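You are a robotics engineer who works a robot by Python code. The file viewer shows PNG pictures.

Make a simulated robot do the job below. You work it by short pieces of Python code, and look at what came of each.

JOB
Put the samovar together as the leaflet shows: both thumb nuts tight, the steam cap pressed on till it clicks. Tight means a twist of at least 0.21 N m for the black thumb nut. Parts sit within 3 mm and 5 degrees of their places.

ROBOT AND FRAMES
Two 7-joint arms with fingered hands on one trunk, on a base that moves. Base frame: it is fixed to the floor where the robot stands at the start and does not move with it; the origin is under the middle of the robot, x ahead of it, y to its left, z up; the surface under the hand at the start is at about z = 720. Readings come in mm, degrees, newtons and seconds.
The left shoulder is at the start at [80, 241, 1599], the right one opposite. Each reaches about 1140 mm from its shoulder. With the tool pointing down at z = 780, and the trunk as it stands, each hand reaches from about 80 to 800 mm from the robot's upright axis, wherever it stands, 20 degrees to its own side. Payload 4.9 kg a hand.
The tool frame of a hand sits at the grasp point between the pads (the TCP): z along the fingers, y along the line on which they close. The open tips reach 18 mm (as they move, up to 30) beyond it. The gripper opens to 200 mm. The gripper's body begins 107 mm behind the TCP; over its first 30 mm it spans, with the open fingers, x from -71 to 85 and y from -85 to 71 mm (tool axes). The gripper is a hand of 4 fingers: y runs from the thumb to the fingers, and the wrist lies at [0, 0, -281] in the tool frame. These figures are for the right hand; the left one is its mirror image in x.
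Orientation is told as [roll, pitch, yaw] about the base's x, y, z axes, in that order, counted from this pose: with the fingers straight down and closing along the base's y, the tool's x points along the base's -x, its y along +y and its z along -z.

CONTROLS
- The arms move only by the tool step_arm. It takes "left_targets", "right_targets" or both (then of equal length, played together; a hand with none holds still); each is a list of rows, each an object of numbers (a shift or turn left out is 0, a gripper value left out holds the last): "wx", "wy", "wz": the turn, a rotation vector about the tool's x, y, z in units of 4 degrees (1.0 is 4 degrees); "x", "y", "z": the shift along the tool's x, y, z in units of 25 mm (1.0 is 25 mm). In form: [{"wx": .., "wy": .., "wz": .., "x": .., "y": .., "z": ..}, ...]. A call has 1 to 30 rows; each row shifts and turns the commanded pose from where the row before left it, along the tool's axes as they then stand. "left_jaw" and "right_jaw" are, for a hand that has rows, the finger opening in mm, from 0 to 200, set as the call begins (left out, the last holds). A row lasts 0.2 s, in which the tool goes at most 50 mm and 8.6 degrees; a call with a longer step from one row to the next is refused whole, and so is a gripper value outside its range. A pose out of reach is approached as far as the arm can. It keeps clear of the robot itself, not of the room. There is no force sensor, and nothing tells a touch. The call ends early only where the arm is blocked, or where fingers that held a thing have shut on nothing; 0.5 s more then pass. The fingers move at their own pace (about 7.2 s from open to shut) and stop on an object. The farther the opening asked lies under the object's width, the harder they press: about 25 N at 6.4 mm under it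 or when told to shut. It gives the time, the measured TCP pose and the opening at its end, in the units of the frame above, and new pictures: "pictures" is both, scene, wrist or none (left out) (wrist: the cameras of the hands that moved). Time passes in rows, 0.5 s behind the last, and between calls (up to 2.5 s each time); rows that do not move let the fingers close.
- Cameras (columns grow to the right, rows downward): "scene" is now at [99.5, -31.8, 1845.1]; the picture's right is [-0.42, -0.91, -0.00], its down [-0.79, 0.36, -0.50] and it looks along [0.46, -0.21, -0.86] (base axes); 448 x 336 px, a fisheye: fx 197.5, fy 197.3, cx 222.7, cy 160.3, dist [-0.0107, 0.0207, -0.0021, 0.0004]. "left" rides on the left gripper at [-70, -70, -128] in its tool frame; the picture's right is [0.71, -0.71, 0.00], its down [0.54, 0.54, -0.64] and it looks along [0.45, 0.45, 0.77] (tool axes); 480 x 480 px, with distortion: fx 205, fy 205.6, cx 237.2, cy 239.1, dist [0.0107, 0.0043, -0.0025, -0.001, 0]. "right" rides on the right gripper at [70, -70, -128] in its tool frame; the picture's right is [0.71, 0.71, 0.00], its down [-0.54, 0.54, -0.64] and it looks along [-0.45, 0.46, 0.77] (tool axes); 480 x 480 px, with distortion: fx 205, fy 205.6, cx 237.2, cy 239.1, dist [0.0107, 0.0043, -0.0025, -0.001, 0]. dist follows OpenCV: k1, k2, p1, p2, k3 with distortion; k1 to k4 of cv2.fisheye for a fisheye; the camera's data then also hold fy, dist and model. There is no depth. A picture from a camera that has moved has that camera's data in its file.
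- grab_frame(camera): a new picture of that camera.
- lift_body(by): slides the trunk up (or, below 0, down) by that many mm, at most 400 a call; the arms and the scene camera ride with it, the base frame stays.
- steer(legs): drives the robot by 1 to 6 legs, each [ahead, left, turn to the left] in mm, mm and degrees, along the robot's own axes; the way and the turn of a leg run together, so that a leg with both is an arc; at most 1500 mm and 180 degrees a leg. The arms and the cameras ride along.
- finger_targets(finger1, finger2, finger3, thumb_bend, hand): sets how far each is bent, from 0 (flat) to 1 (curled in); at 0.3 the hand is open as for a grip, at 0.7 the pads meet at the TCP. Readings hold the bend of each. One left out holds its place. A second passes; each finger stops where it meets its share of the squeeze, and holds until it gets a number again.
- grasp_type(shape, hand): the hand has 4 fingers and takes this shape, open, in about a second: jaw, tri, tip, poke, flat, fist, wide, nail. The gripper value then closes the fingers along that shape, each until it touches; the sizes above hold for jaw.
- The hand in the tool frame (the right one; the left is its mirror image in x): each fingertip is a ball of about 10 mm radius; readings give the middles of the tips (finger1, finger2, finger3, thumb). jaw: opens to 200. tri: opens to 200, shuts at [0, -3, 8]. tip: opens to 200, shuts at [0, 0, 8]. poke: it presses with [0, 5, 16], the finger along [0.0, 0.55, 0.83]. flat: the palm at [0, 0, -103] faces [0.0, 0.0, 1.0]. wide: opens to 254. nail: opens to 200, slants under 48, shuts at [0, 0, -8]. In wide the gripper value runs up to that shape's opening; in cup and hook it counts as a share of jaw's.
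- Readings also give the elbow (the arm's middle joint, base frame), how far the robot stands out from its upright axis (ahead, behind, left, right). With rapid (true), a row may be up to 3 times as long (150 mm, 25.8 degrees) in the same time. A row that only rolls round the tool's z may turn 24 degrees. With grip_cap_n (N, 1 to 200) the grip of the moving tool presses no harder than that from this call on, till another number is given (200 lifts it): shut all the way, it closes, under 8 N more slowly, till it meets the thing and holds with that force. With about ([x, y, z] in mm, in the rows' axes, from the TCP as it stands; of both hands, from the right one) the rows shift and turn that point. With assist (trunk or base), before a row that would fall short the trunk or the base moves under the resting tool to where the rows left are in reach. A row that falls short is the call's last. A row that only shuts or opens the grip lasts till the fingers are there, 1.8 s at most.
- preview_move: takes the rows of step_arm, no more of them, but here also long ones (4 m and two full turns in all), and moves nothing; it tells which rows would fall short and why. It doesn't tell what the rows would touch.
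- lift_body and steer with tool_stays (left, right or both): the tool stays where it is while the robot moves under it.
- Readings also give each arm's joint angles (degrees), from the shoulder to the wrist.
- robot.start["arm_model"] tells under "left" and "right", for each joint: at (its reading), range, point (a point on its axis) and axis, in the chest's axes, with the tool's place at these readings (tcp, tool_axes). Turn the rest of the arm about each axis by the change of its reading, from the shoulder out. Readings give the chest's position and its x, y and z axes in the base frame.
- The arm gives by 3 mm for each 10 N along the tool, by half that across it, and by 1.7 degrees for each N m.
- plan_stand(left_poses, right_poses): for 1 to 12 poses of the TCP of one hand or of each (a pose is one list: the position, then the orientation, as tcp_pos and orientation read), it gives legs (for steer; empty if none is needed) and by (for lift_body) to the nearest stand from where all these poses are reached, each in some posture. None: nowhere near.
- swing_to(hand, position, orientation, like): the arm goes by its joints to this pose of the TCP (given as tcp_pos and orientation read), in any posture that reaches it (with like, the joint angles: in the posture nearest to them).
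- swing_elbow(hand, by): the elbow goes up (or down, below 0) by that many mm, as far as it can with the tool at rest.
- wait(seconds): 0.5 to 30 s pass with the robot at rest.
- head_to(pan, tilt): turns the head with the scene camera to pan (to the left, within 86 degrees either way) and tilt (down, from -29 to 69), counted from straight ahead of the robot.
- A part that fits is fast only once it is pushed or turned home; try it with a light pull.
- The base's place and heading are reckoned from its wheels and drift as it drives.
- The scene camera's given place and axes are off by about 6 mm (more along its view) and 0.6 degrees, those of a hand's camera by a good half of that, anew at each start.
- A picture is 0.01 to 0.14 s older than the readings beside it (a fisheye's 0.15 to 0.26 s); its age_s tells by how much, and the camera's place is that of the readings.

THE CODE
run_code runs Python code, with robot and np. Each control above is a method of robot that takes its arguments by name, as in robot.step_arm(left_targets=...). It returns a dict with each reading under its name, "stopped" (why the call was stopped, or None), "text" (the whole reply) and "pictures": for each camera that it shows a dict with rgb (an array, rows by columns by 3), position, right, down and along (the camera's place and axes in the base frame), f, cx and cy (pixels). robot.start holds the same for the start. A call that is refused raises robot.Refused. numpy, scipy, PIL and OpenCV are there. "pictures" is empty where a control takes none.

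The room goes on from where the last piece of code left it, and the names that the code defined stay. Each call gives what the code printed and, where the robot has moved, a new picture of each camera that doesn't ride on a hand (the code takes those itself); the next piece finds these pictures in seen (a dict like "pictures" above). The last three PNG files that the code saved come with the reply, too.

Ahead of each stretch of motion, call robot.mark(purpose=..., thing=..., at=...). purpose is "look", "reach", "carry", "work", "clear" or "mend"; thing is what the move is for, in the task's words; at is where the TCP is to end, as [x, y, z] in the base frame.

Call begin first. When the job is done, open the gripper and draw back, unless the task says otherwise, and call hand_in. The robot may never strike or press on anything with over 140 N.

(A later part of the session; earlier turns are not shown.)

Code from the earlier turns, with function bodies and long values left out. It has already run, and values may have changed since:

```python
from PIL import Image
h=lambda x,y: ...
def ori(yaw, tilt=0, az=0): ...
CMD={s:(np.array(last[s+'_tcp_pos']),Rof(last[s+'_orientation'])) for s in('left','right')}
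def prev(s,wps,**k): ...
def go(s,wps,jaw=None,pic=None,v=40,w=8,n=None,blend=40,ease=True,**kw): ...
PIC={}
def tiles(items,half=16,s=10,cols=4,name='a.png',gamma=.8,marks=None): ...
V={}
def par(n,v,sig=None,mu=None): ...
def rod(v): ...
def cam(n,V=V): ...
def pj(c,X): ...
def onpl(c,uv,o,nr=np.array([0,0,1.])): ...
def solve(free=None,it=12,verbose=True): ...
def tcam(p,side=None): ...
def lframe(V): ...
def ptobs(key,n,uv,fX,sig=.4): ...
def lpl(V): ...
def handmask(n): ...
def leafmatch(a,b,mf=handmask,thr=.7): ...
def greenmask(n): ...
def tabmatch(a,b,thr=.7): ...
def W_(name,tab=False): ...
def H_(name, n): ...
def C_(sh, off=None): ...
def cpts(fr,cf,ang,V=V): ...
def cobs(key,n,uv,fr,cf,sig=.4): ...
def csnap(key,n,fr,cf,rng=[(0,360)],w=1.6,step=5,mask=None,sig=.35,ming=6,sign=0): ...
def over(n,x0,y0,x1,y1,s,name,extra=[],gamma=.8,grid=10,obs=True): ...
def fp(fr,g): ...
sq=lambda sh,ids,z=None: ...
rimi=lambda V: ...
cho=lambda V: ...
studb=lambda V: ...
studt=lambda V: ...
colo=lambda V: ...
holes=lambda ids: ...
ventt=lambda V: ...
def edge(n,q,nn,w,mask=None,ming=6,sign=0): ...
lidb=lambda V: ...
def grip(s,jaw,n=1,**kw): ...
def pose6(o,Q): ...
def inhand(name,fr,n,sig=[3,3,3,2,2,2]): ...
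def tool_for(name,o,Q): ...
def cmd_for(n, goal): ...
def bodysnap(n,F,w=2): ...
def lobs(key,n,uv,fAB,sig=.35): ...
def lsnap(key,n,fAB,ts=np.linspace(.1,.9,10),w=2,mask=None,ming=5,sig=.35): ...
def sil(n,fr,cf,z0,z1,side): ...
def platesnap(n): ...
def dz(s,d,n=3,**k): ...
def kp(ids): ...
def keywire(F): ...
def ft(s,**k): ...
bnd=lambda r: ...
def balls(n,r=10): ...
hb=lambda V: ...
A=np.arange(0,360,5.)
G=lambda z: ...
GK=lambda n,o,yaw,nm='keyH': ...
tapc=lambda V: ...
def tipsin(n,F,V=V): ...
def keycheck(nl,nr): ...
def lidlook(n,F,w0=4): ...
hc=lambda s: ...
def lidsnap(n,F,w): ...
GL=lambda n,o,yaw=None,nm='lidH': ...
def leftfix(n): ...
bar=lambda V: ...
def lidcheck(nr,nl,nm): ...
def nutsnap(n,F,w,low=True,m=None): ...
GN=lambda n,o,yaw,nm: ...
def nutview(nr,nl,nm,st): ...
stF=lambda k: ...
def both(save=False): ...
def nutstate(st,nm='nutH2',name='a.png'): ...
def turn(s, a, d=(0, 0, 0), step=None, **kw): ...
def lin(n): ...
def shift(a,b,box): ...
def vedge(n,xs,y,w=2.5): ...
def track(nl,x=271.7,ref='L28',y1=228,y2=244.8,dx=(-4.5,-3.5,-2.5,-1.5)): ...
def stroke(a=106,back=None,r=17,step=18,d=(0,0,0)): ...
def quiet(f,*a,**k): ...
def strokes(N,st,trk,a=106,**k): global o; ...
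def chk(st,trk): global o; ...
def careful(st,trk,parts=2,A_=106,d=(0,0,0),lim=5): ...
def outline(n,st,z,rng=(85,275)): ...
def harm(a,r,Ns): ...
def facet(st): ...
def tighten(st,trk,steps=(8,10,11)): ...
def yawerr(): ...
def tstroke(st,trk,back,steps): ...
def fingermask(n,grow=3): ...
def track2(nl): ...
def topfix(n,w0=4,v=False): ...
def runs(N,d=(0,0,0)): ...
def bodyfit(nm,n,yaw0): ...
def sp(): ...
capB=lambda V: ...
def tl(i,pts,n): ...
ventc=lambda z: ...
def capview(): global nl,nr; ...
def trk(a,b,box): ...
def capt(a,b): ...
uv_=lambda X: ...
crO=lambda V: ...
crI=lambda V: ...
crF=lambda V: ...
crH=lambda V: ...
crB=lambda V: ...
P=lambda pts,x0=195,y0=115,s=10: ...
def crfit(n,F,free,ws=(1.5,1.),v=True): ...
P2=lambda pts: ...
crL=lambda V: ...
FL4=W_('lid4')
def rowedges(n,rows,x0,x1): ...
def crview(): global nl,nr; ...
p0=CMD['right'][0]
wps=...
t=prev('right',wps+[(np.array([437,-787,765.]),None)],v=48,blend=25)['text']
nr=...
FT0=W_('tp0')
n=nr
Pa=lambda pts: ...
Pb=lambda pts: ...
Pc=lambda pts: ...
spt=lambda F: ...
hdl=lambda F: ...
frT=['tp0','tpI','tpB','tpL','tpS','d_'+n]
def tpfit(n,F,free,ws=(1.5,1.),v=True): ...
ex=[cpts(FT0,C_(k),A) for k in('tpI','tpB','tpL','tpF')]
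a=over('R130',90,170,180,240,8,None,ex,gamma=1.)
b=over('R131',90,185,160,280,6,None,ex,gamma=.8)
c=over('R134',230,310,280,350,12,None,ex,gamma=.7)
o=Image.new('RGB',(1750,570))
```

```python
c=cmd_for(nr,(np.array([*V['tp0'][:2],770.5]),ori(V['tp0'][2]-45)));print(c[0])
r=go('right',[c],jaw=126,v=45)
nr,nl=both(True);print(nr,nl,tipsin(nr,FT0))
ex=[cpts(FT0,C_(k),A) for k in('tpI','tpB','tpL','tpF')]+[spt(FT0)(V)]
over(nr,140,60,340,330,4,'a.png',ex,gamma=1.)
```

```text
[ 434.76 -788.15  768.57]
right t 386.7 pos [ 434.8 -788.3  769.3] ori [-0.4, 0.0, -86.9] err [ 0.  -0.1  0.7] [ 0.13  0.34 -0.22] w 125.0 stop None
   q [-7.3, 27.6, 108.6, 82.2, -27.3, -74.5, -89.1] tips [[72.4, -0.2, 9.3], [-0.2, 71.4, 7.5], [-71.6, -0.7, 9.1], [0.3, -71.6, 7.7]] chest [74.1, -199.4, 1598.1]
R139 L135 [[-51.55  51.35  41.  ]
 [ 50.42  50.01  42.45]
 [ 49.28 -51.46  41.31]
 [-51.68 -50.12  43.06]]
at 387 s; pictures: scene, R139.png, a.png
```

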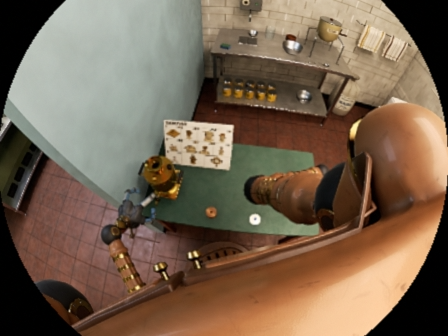

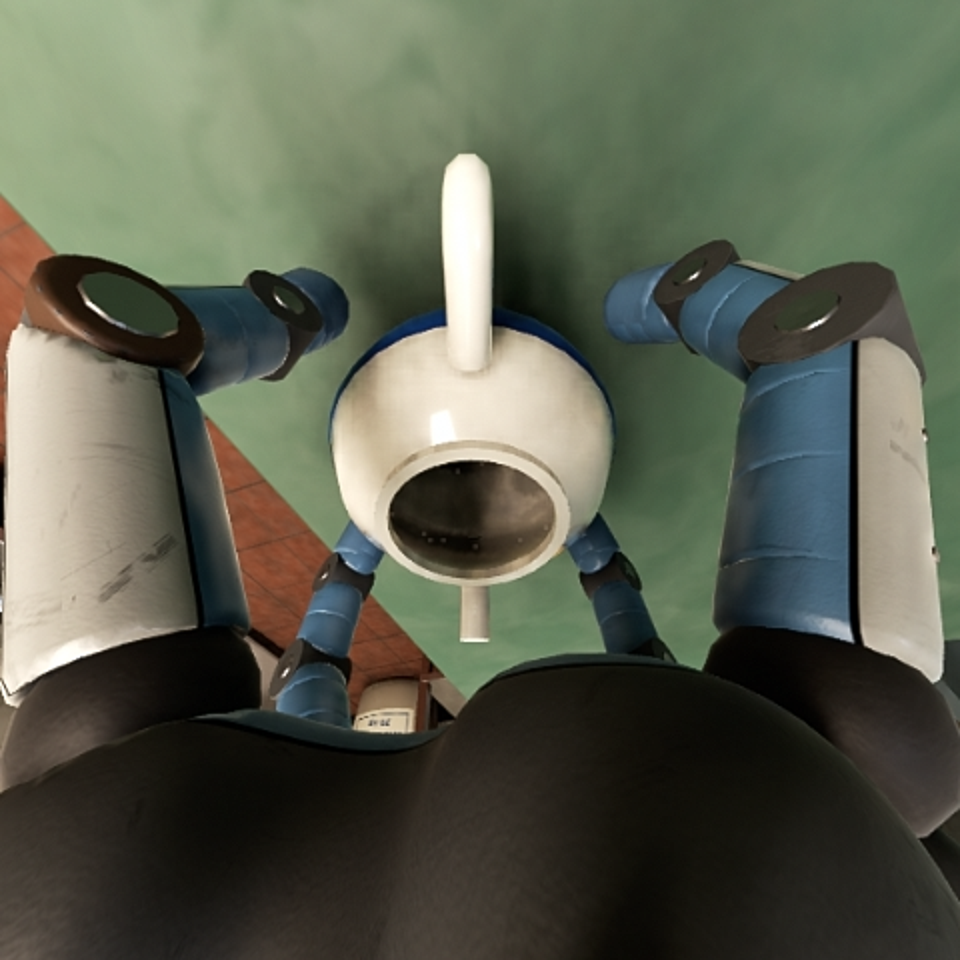

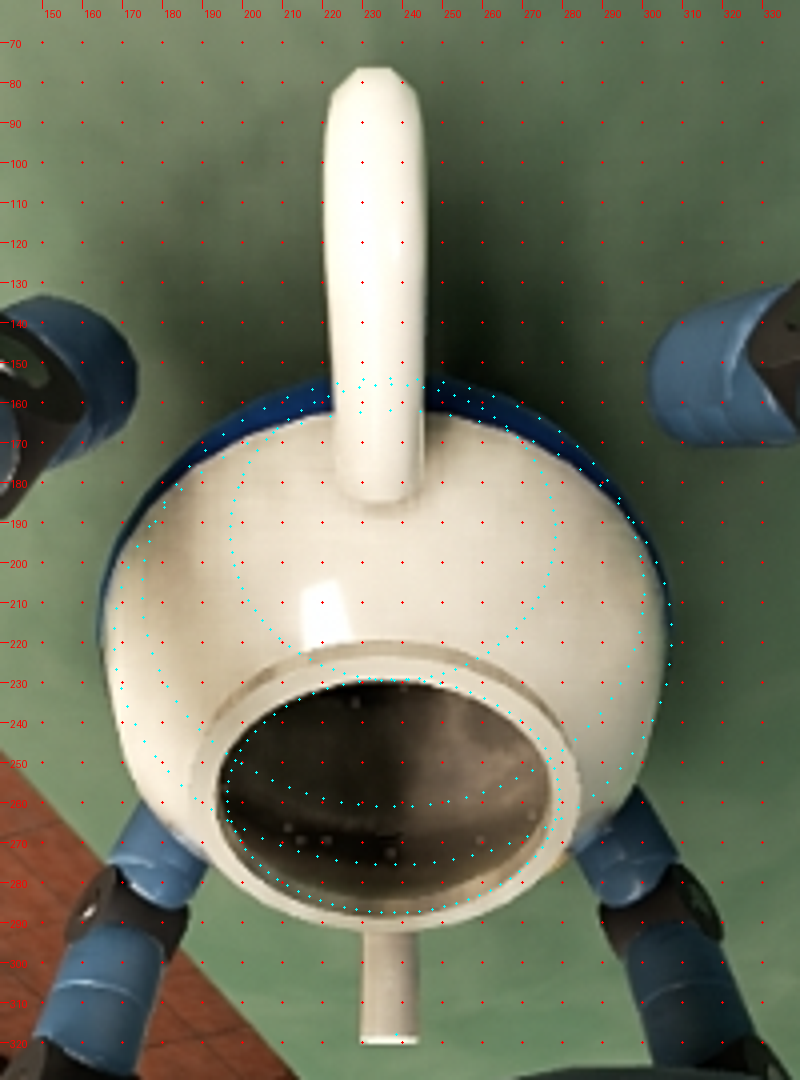

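```python
n=nr;Pd=lambda pts:P(pts,140,60,4)
cobs('tpI',n,Pd([(217,795),(551,795),(385,682),(385,916)]),FT0,'tpI')
ptobs('spt',n,Pd([(389,1041)]),spt(FT0));lobs('hdl',n,Pd([(375,120),(376,250),(379,400)]),hdl(FT0))
frT+=['d_'+n];solve(frT,verbose=False);tpfit(n,FT0,frT)
nT=n
r=grip('right',0,grip_cap_n=18)
nr,nl=both(False);print(nr,nl)
inhand('tpH',FT0,nT);FH=H_('tpH',nr);tpfit(nr,FH,['tpH'],ws=(4,2,1.))
ex=[cpts(FH,C_(k),A) for k in('tpL','tpF')]+[spt(FH)(V),np.linspace(*hdl(FH)(V),10)]
over(nr,140,60,340,330,4,'a.png',ex,gamma=1.)
```

```text
tp0 [ 434.11 -789.53  -41.54] +- [0.33 0.23 0.1 ]
tpI [26.87 86.27] +- [0.1  0.39]
tpB [52.58 53.53] +- [0.16 0.62]
tpL [51.7  35.47] +- [0.85 1.17]
tpS [84.09 78.2 ] +- [0.32 0.44]
{'tpI@R138': 0.34, 'tpB@R138': 0.14, 'tpI@R130': 0.29, 'tpB@R130': 0.22, 'tpL@R130': 0.16, 'tpL@R131': 0.13, 'spt@R138': 0.05, 'spt@R130': 0.28, 'spt@R131': 0.17, 'hdl@R138': 0.16, 'tpI@R139': 0.17, 'spt@R139': 0.23, 'hdl@R139': 0.11, 'tpB@R139': 0.18}
right t 389.1 pos [ 434.7 -788.2  769.5] ori [-0.4, -0.1, -86.9] err [-0.1 -0.   0.9] [ 0.03  0.33 -0.22] w 96.8 stop None
   q [-7.5, 27.6, 108.8, 82.4, -27.2, -74.5, -89.1] tips [[55.5, 0.4, 8.2], [-0.2, 57.4, 7.3], [-58.5, 1.0, 8.1], [-0.1, -58.1, 8.0]] chest [74.3, -199.5, 1598.1]
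R140 L136
tpH [  0.62  -0.18 -47.8    0.52   0.13  45.15] +- [0.39 0.37 0.15 0.3  0.33 1.96]
{'tpI@R140': 0.11, 'tpB@R140': 0.23}
at 389 s; pictures: scene, a.png
```

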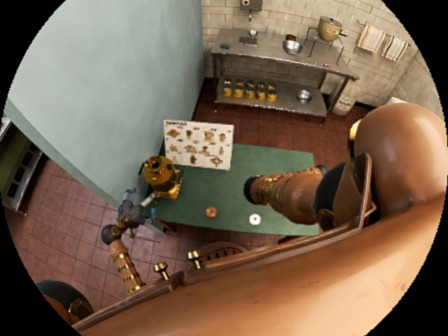

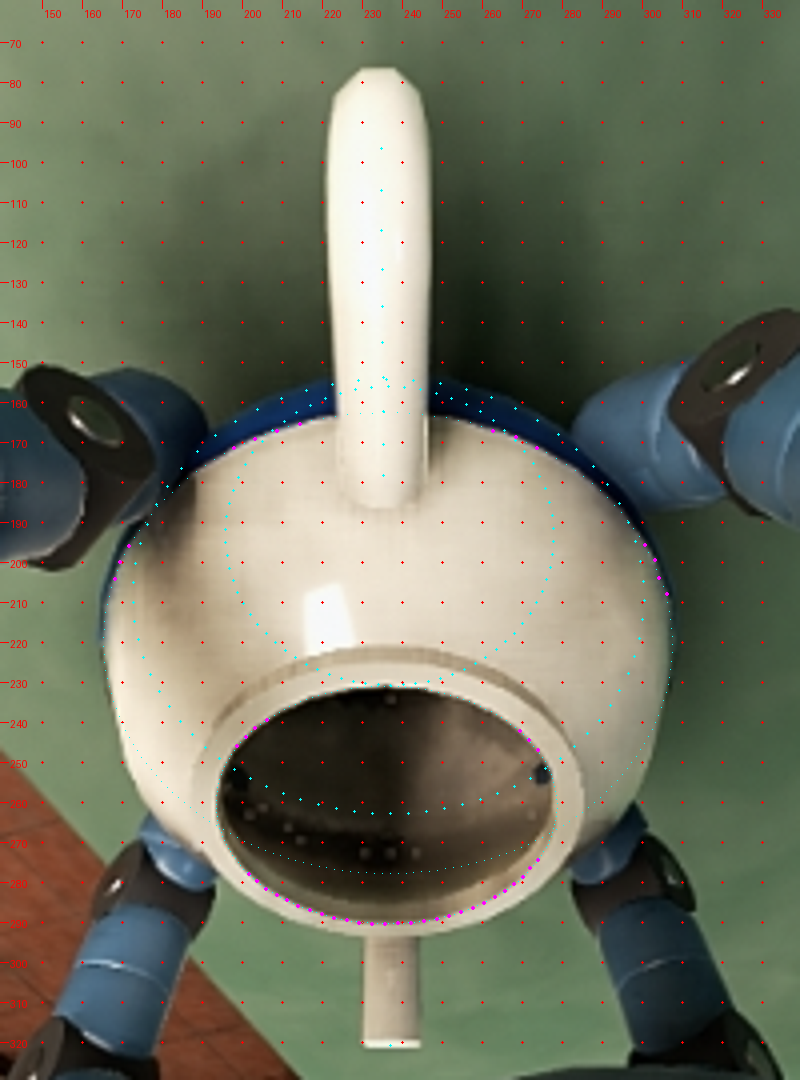

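```python
p0=CMD['right'][0];Rtp=ori(19.5)
wps=[(p0+[0,0,120],None),(np.array([590,-400,1100.]),ori(-20)),(np.array([699.5,-3,1116.]),Rtp),(np.array([699.5,-3,1092.]),Rtp)]
t=prev('right',wps+[(np.array([699.5,-3,1058.]),None)],v=48,blend=25)['text'];print(t[:200])
if 'every row' in t:
    robot.mark(purpose='carry',thing='teapot',at=[700,-3,1060])
    r=go('right',wps,v=42,blend=25)
    nr,nl=both(True);print(nr,nl)
    over(nl,170,215,310,345,7,'b.png',[],gamma=.7,obs=False)
```

```text
24 every row is in reach
right fingertips at the last pose, as now bent (base frame): [[648.0, -22.0, 1051.0], [681.0, 51.0, 1051.0], [756.0, 17.0, 1051.0], [720.0, -58.0, 1051.0]]
every row is in reach
right fingertips at the last pose, as now bent (base frame): [[648.0, -22.0, 1051.0], [681.0, 51.0, 1051.0], [756.0, 17.0, 1051.0], [720.0, -58.0, 1051.0]]
right t 395.3 pos [ 699.7   -3.4 1091.8] ori [-0.1, 0.0, 19.3] err [ 0.2 -0.4 -0.2] [-0.09 -0.03 -0.2 ] w 96.8 stop None
   q [-72.6, 62.7, 87.4, 84.3, -62.5, -89.7, -110.6] tips [[55.5, 0.4, 8.2], [0.8, 57.2, 7.8], [-58.9, 0.1, 8.1], [-0.1, -58.1, 8.0]] chest [75.1, -193.9, 1598.9]
R141 L137
at 395 s; pictures: scene, R141.png, b.png
```

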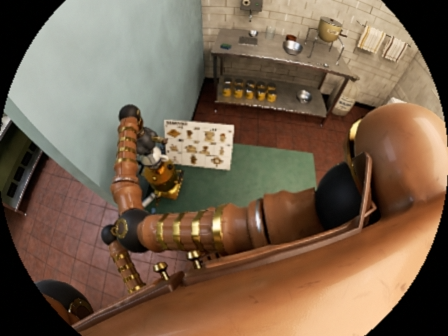

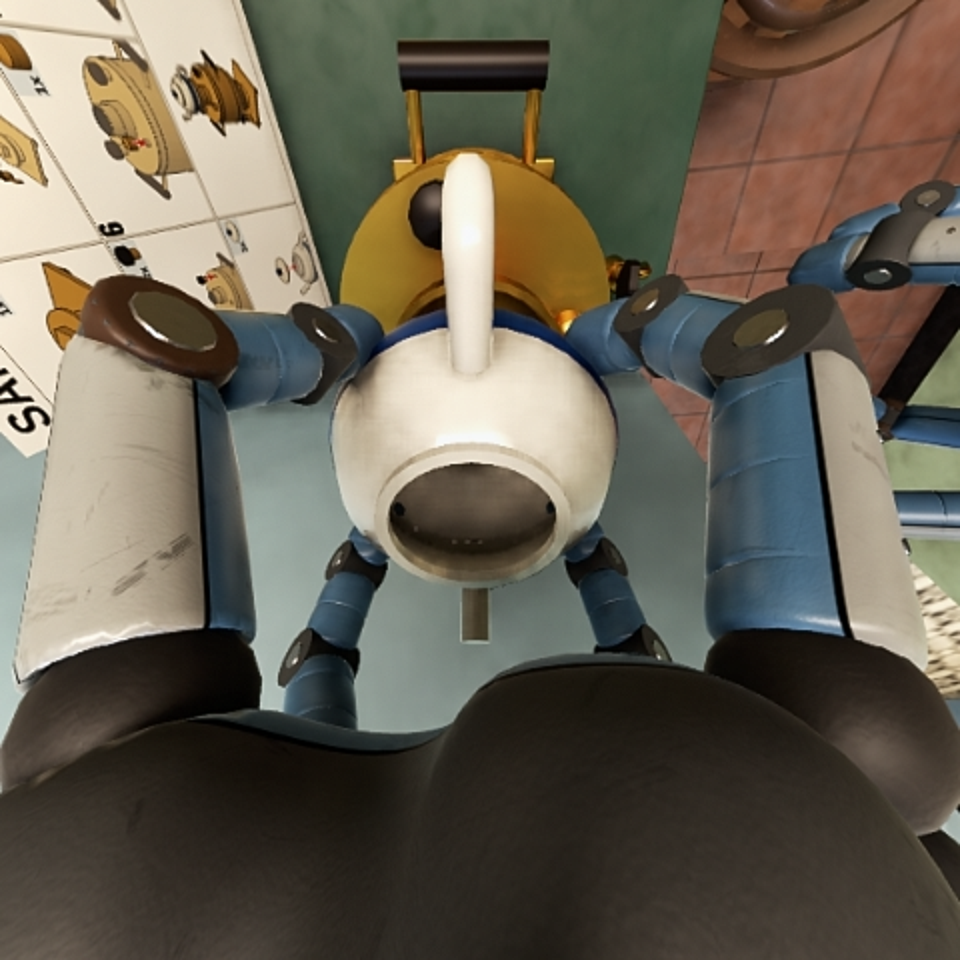

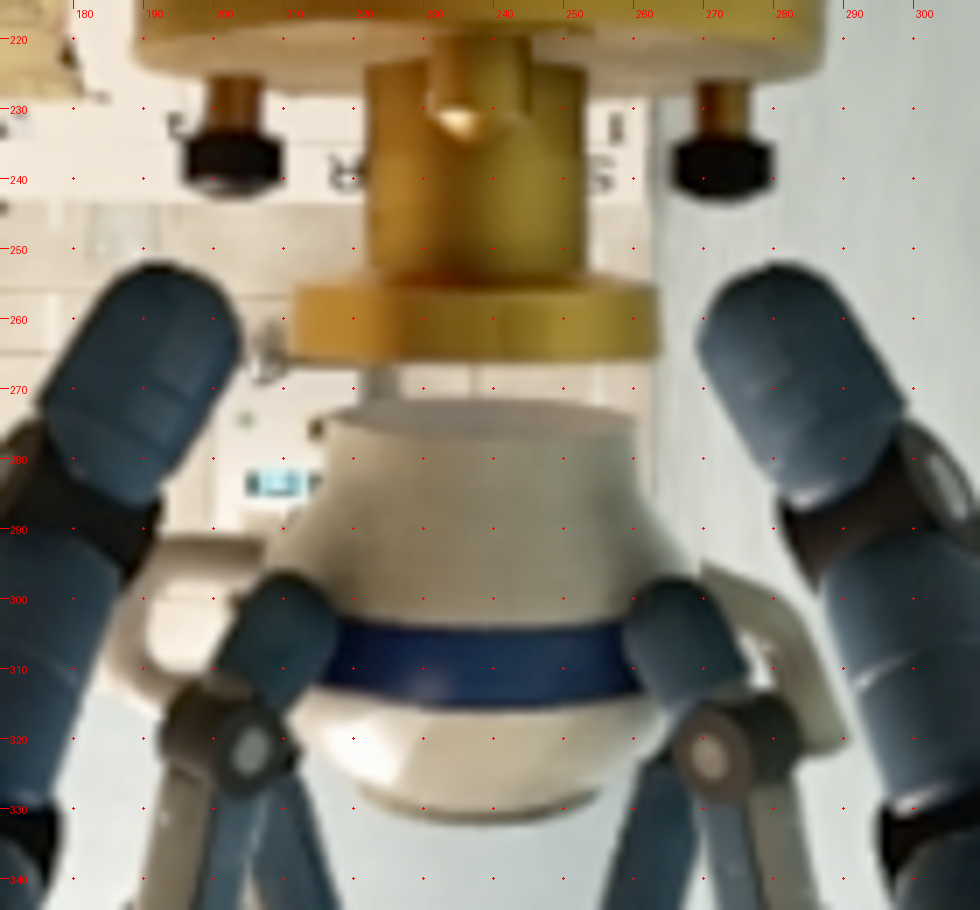

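```python
o,Q=FL4(V);par('lid5',pose6(o,Q),[5,5,1.,.1,.1,.01]);FL5=W_('lid5')
n=nr;m=fingermask(n)
for w in(4,2,1.2):
    csnap('lido',n,FL5,'lido',[(38,80),(-75,-38)],mask=m,w=w,step=3,ming=4);solve(['lid5'],verbose=False)
solve(['lid5'])
inhand('tpH2',H_('tpH',n),n);FH=H_('tpH2',n);tpfit(n,FH,['tpH2'],ws=(1.5,1.))
o,Q=FL5(V);print('pot-seat',FH(V)[0]-(o+Q@[0,0,25.3+31.7]),FH(V)[1][:,2],pose6(*FH(V)))
print('crown',rowedges(nl,slice(258,264),211.3,264),'sleeve',rowedges(nl,slice(244,251),222,253.5))
FCR=lambda V:(FL5(V)[0]+[0,0,25.3],FL5(V)[1])
over(n,160,10,320,190,5,'a.png',[cpts(FCR,crO,A),cpts(FCR,crI,A),cpts(FH,C_('tpF'),A)],gamma=.7)
over(nl,205,250,270,290,16,'b.png',[],gamma=1.3,obs=False)
print('body handle',onpl(cam(n),h(398,41),922),onpl(cam(n),h(549,41),922),'plate',onpl(cam(n),h(394,160),735),onpl(cam(n),h(555,159),735))
```

```text
lid5 [698.69  -5.1  955.46  -0.03   0.   154.83] +- [0.16 0.21 0.78 0.1  0.1  0.01]
{'lido@R141': 0.19}
tpH2 [  0.48  -0.43 -47.64   0.58   0.26  45.07] +- [0.41 0.36 0.15 0.29 0.36 1.96]
{'tpI@R141': 0.18, 'tpB@R141': 0.18}
pot-seat [ 1.56  1.95 31.73] [ 0.01 -0.01  1.  ] [ 700.25   -3.13 1044.19    0.38    0.45   64.37]
crown [211.82 263.66 237.74] sleeve [221.82 253.39 237.6 ]
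body handle [[ 677.7  -134.61  922.  ]] [[ 610.33 -101.99  922.  ]] plate [[ 734.   -102.25  735.  ]] [[599.16 -37.66 735.  ]]
at 395 s; pictures: a.png, b.png
```

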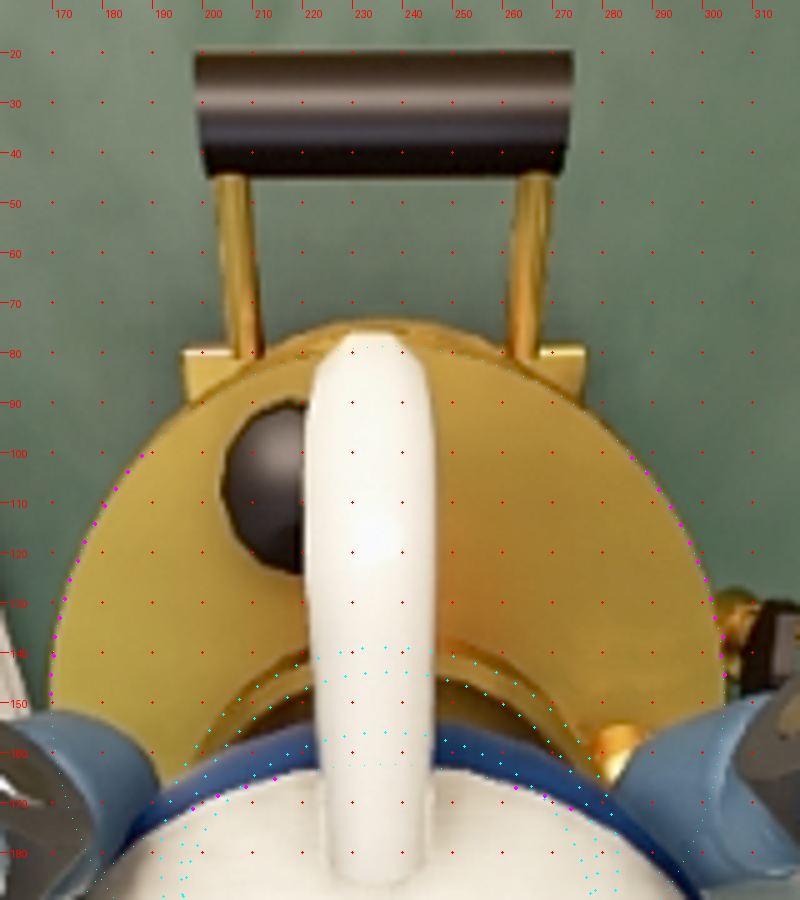

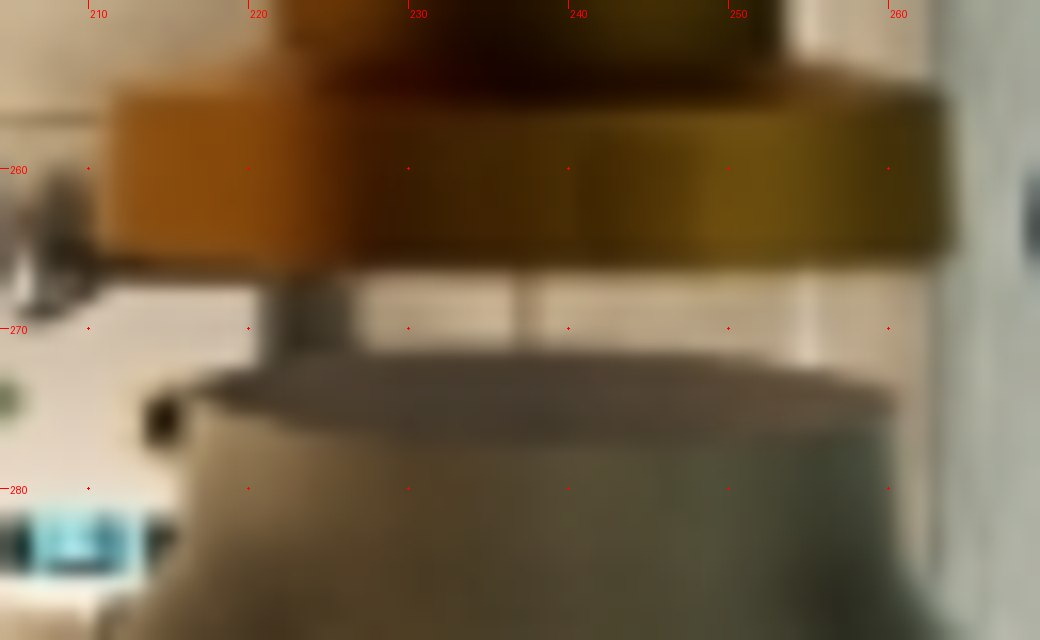

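```python
def tpview():
    global nr,nl
    nr,nl=both(False);m=fingermask(nr)
    for w in(3,1.2):
        csnap('lido',nr,FL5,'lido',[(38,75),(-75,-38)],mask=m,w=w,step=3,ming=4);solve(['d_'+nr],verbose=False)
    FH=H_('tpH2',nr);o,Q=FL5(V);print(nr,nl,'pot-seat',FH(V)[0]-(o+Q@[0,0,57]),'err',tcam(PIC[nr])[0]-CMD['right'][0])
    a=over(nr,145,120,326,301,4,None,[cpts(FH,C_('tpI'),A)],gamma=.8)
    b=over(nl,193,235,283,325,8,None,[],gamma=.9,obs=False)
    o=Image.new('RGB',(1445,725));o.paste(a,(0,0));o.paste(b,(725,0));o.save('a.png')
dz('right',[-1.3,-1.0,-24],3);tpview()
```

```text
right t 396.5 pos [ 698.5   -3.7 1068.4] ori [0.0, 0.2, 19.1] err [0.3 0.3 0.4] [-0.07  0.19 -0.4 ] w 96.8 stop None
   q [-72.4, 61.1, 88.1, 82.8, -61.0, -88.2, -109.8] tips [[55.5, 0.4, 8.2], [0.8, 57.2, 7.8], [-58.9, 0.1, 8.1], [-0.1, -58.1, 8.0]] chest [75.0, -194.0, 1598.9]
R142 L138 pot-seat [0.79 1.09 8.76] err [2.24 0.63 1.29]
at 397 s; pictures: scene, a.png
```

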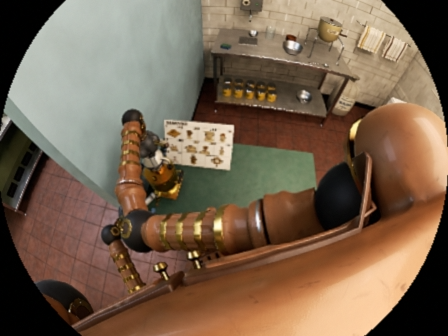

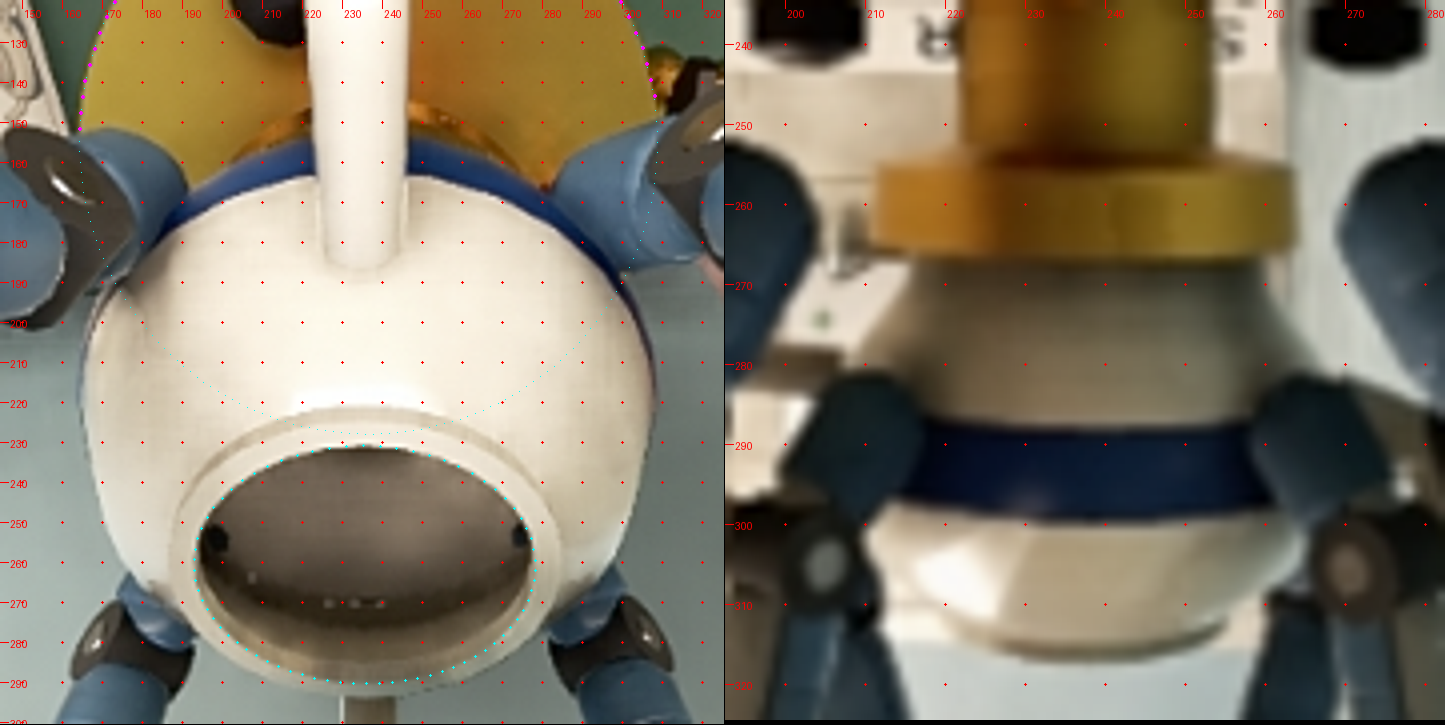

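```python
dz('right',[-0.3,-0.3,-10.6],3);tpview()
```

```text
right t 397.3 pos [ 699.9   -5.5 1060.7] ori [-0.1, 0.1, 19.1] err [ 2.  -1.2  3.3] [-0.13  0.06 -0.4 ] w 96.8 stop None
   q [-72.4, 60.5, 88.2, 82.4, -60.4, -87.7, -109.5] tips [[55.5, 0.4, 8.2], [0.8, 57.2, 7.8], [-58.9, 0.1, 8.1], [-0.1, -58.1, 8.0]] chest [74.7, -194.1, 1599.0]
R143 L139 pot-seat [ 1.03 -0.29  1.05] err [ 2.21 -0.63  3.64]
at 397 s; pictures: scene, a.png
```

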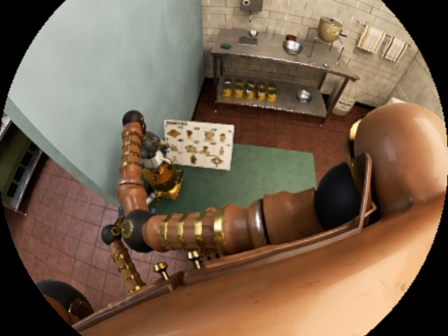

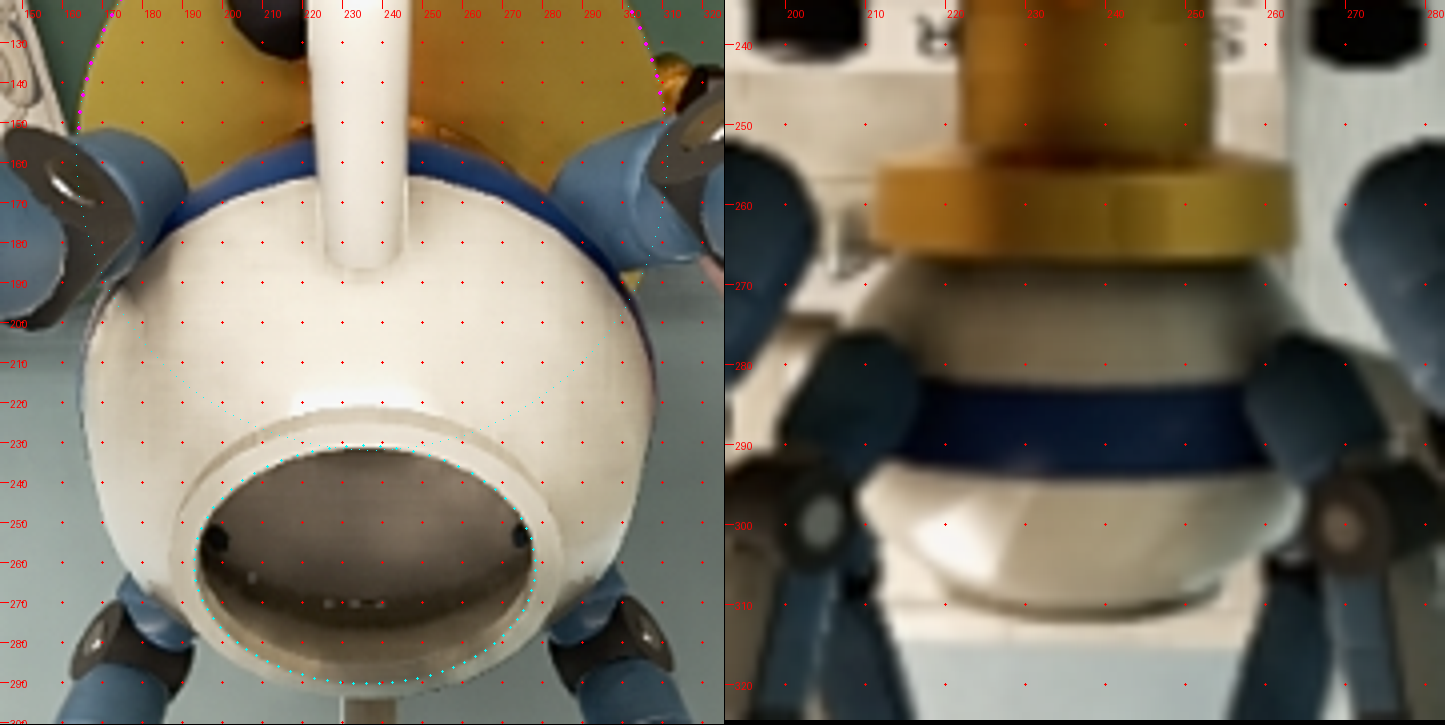

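```python
robot.mark(purpose='clear',thing='teapot',at=[699,-4,1135])
grip('right',120)
nr,nl=both(False);print(nr,nl)
m=fingermask(nr)
for w in(3,1.2):
    csnap('lido',nr,FL5,'lido',[(38,70),(-70,-38)],mask=m,w=w,step=3,ming=4);solve(['d_'+nr],verbose=False)
par('tp1',pose6(*H_('tpH2','R143')(V)),[3,3,3,1,1,2]);FT1=W_('tp1');tpfit(nr,FT1,['tp1'],ws=(4,2,1))
o,Q=FL5(V);print(FT1(V)[0]-(o+Q@[0,0,57]))
a=over(nr,145,120,326,301,4,None,[],gamma=.8);b=over(nl,193,235,283,325,8,None,[],gamma=.9,obs=False)
o=Image.new('RGB',(1445,725));o.paste(a,(0,0));o.paste(b,(725,0));o.save('a.png')
X=np.array([375,-460,732.]);L=[]
for n in PIC:
    if n[0] in 'LR' and ('d_'+n) in V:
        c=cam(n);u=pj(c,X).ravel();d=np.linalg.norm(c[0]-X)
        if 10<u[0]<470 and 10<u[1]<330 and (c[1].T@(X-c[0]))[2]>.4*d: L.append((round(d),n,u))
L.sort(key=lambda t:t[0]);print([(l[0],l[1]) for l in L])
NS=['Ra1','Ra2','Ra3','Ra4','R0','R1','L9','R134']
tiles([(PIC[n],pj(cam(n),X).ravel()) for n in NS],half=40,s=4,name='b.png',gamma=1)
```

```text
right t 398.7 pos [ 699.2   -4.9 1057.2] ori [0.0, 0.1, 19.3] err [ 1.3 -0.6 -0.2] [-0.03  0.09 -0.2 ] w 119.4 stop None
   q [-72.4, 60.3, 88.3, 82.2, -60.3, -87.6, -109.5] tips [[69.4, 0.2, 8.6], [0.6, 69.4, 7.4], [-70.1, -0.1, 7.9], [0.1, -70.3, 7.5]] chest [74.8, -194.1, 1598.9]
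R144 L140
tp1 [ 699.89   -4.88 1014.13    0.12   -0.08   64.41] +- [0.35 0.38 0.15 0.31 0.29 1.96]
{'tpI@R144': 0.14, 'tpB@R144': 0.23}
[1.2  0.2  1.67]
[(239, 'Ra3'), (240, 'Ra4'), (271, 'Ra1'), (272, 'Ra2'), (382, 'R0'), (412, 'L9'), (412, 'L10'), (412, 'L11'), (418, 'L12'), (423, 'L8'), (452, 'L7'), (465, 'R1'), (701, 'L16'), (701, 'L17'), (706, 'L15'), (709, 'L14'), (710, 'L13'), (779, 'R137'), (788, 'R136'), (797, 'R135'), (803, 'R134')]
at 399 s; pictures: scene, a.png, b.png
```

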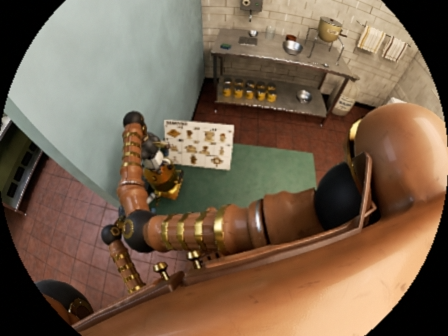

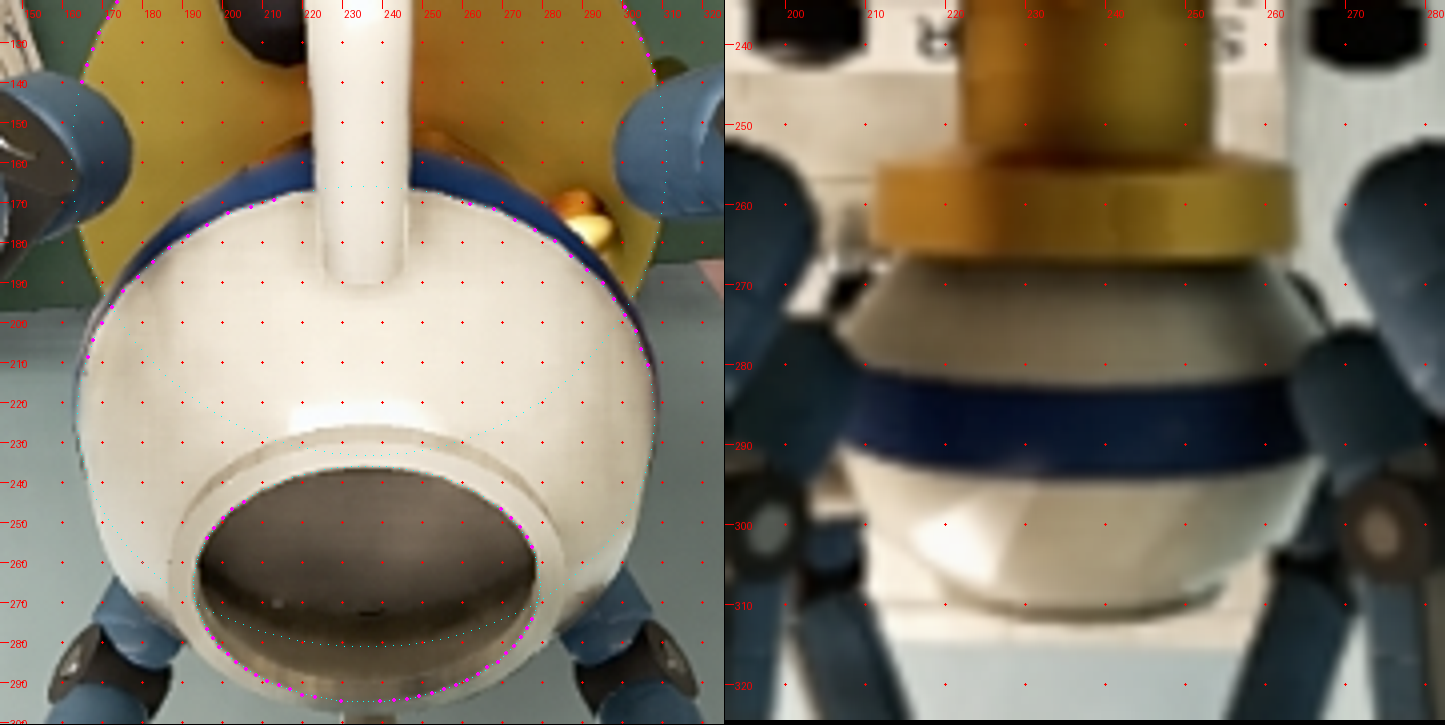

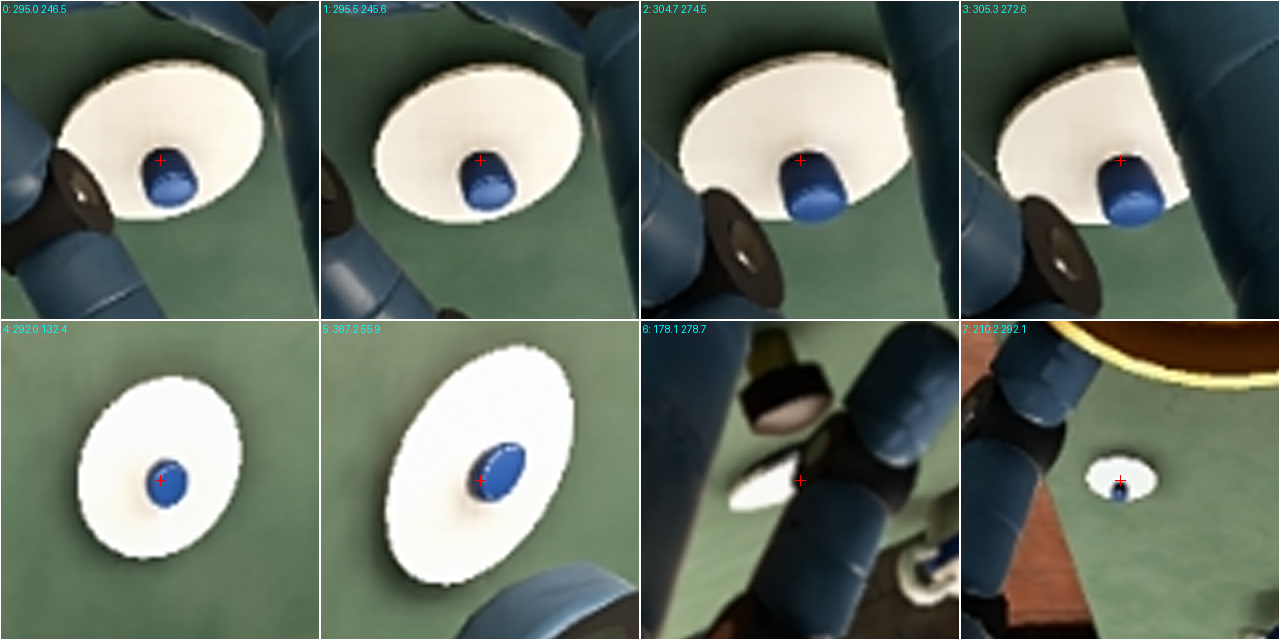

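```python
def tl2(i,pts):
    n=NS[i];c=pj(cam(n),X).ravel();W=320
    return n,np.array([[c[0]+(x-(i%4)*W-W/2)/4,c[1]+(y-(i//4)*W-W/2)/4] for x,y in pts])
par('tl0',[375,-460,0],[20,20,.01]);FD0=W_('tl0');par('tlR',[31,10],10);par('tlK',[7.5,16,30],10)
tkB=lambda V:(np.array([0,0,V['tlK'][1]]),V['tlK'][0]);tkT=lambda V:(np.array([0,0,V['tlK'][2]]),V['tlK'][0])
cobs('tlR',*tl2(1,[(374,160),(400,207),(465,224),(540,198),(582,135),(555,84),(490,70),(420,95)]),FD0,'tlR')
cobs('tlR',*tl2(2,[(679,155),(720,95),(790,65),(860,62),(800,219),(880,193)]),FD0,'tlR')
cobs('tlR',*tl2(4,[(78,485),(100,420),(172,376),(225,400),(242,455),(215,525),(145,559),(95,535)]),FD0,'tlR')
cobs('tlR',*tl2(5,[(385,515),(420,420),(480,360),(530,346),(574,410),(545,505),(490,568),(440,585)]),FD0,'tlR')
cobs('tkB',*tl2(1,[(461,168),(470,155),(485,151),(503,157)]),FD0,tkB)
cobs('tkB',*tl2(2,[(779,170),(790,155),(810,150),(830,157)]),FD0,tkB)
cobs('tkT',*tl2(1,[(468,195),(488,175),(516,186),(495,209)]),FD0,tkT)
cobs('tkT',*tl2(2,[(788,207),(815,186),(847,198)]),FD0,tkT)
cobs('tkT',*tl2(4,[(149,487),(170,461),(188,480),(166,507)]),FD0,tkT)
cobs('tkT',*tl2(5,[(475,485),(510,443),(525,460),(492,502)]),FD0,tkT)
solve(['tl0','tlR','tlK'])
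over('Ra3',265,235,345,315,10,'a.png',[cpts(FD0,lambda V:(np.zeros(3),25.),A)],gamma=.7)
```

```text
tl0 [ 374.1  -461.21    0.  ] +- [0.11 0.2  0.01]
tlR [32.44 10.59] +- [0.12 0.29]
tlK [ 7.47 17.87 28.88] +- [0.13 0.38 0.36]
{'tlR@Ra2': 0.47, 'tlR@Ra3': 0.58, 'tlR@R0': 0.19, 'tlR@R1': 0.53, 'tkB@Ra2': 0.47, 'tkB@Ra3': 0.42, 'tkT@Ra2': 0.25, 'tkT@Ra3': 0.25, 'tkT@R0': 0.43, 'tkT@R1': 0.58}
at 399 s; pictures: a.png
```

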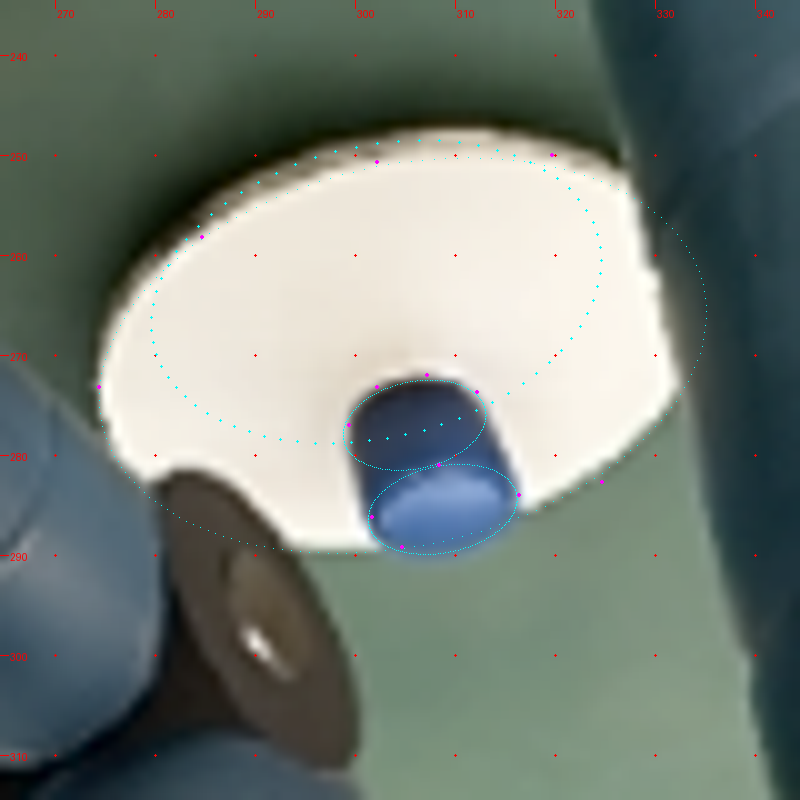

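```python
p0=CMD['right'][0];Rl=ori(-10)
pl=np.array([374.5,-463.5,0])
w1=[(p0+[0,0,85],None)]
wps=[(np.array([600,-220,1140.]),ori(10)),(pl+[0,0,930],Rl),(pl+[0,0,790],Rl)]
t=prev('right',w1+wps+[(pl+[0,0,752],None)],v=48,blend=25)['text'];print(t[:300])
if 'every row' in t:
    r=go('right',w1,v=35)
    nr,nl=both(True);print(nr,nl);nUp=nr
    over(nl,170,205,310,335,7,'b.png',[],gamma=.7,obs=False)
    robot.mark(purpose='reach',thing='teapot lid',at=[374.5,-463.5,755])
    r=go('right',wps,jaw=40,v=45,blend=40)
    nr,nl=both(True);print(nr,nl)
```

```text
20 right hand would fall short: row 16, 17, 18, 19, 20 (row 16: joint 3 at its end (1 is at the shoulder); short by 43.0 mm and 2.0 degrees; another posture of the arm reaches the last pose; with assist the robot looks for a place from which the rows are in reach)
right fingertips at the last pose, as now bent (base frame): [[308.0, -451.0, 745.0], [388.0, -395.0, 745.0], [444.0, -476.0, 745.0], [363.0, -532.0, 745.0]]
right hand would fall short: row 16, 17, 18, 19, 20 (row 16: joint 3 at its end (1 is at the shoulder); short by 43.0 mm and 2.0 degrees; another posture of the arm reaches the last pose; with assist the robot looks for a place from which the rows are in reach)
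right fingertips at the last pose, as
at 399 s; pictures: scene
```

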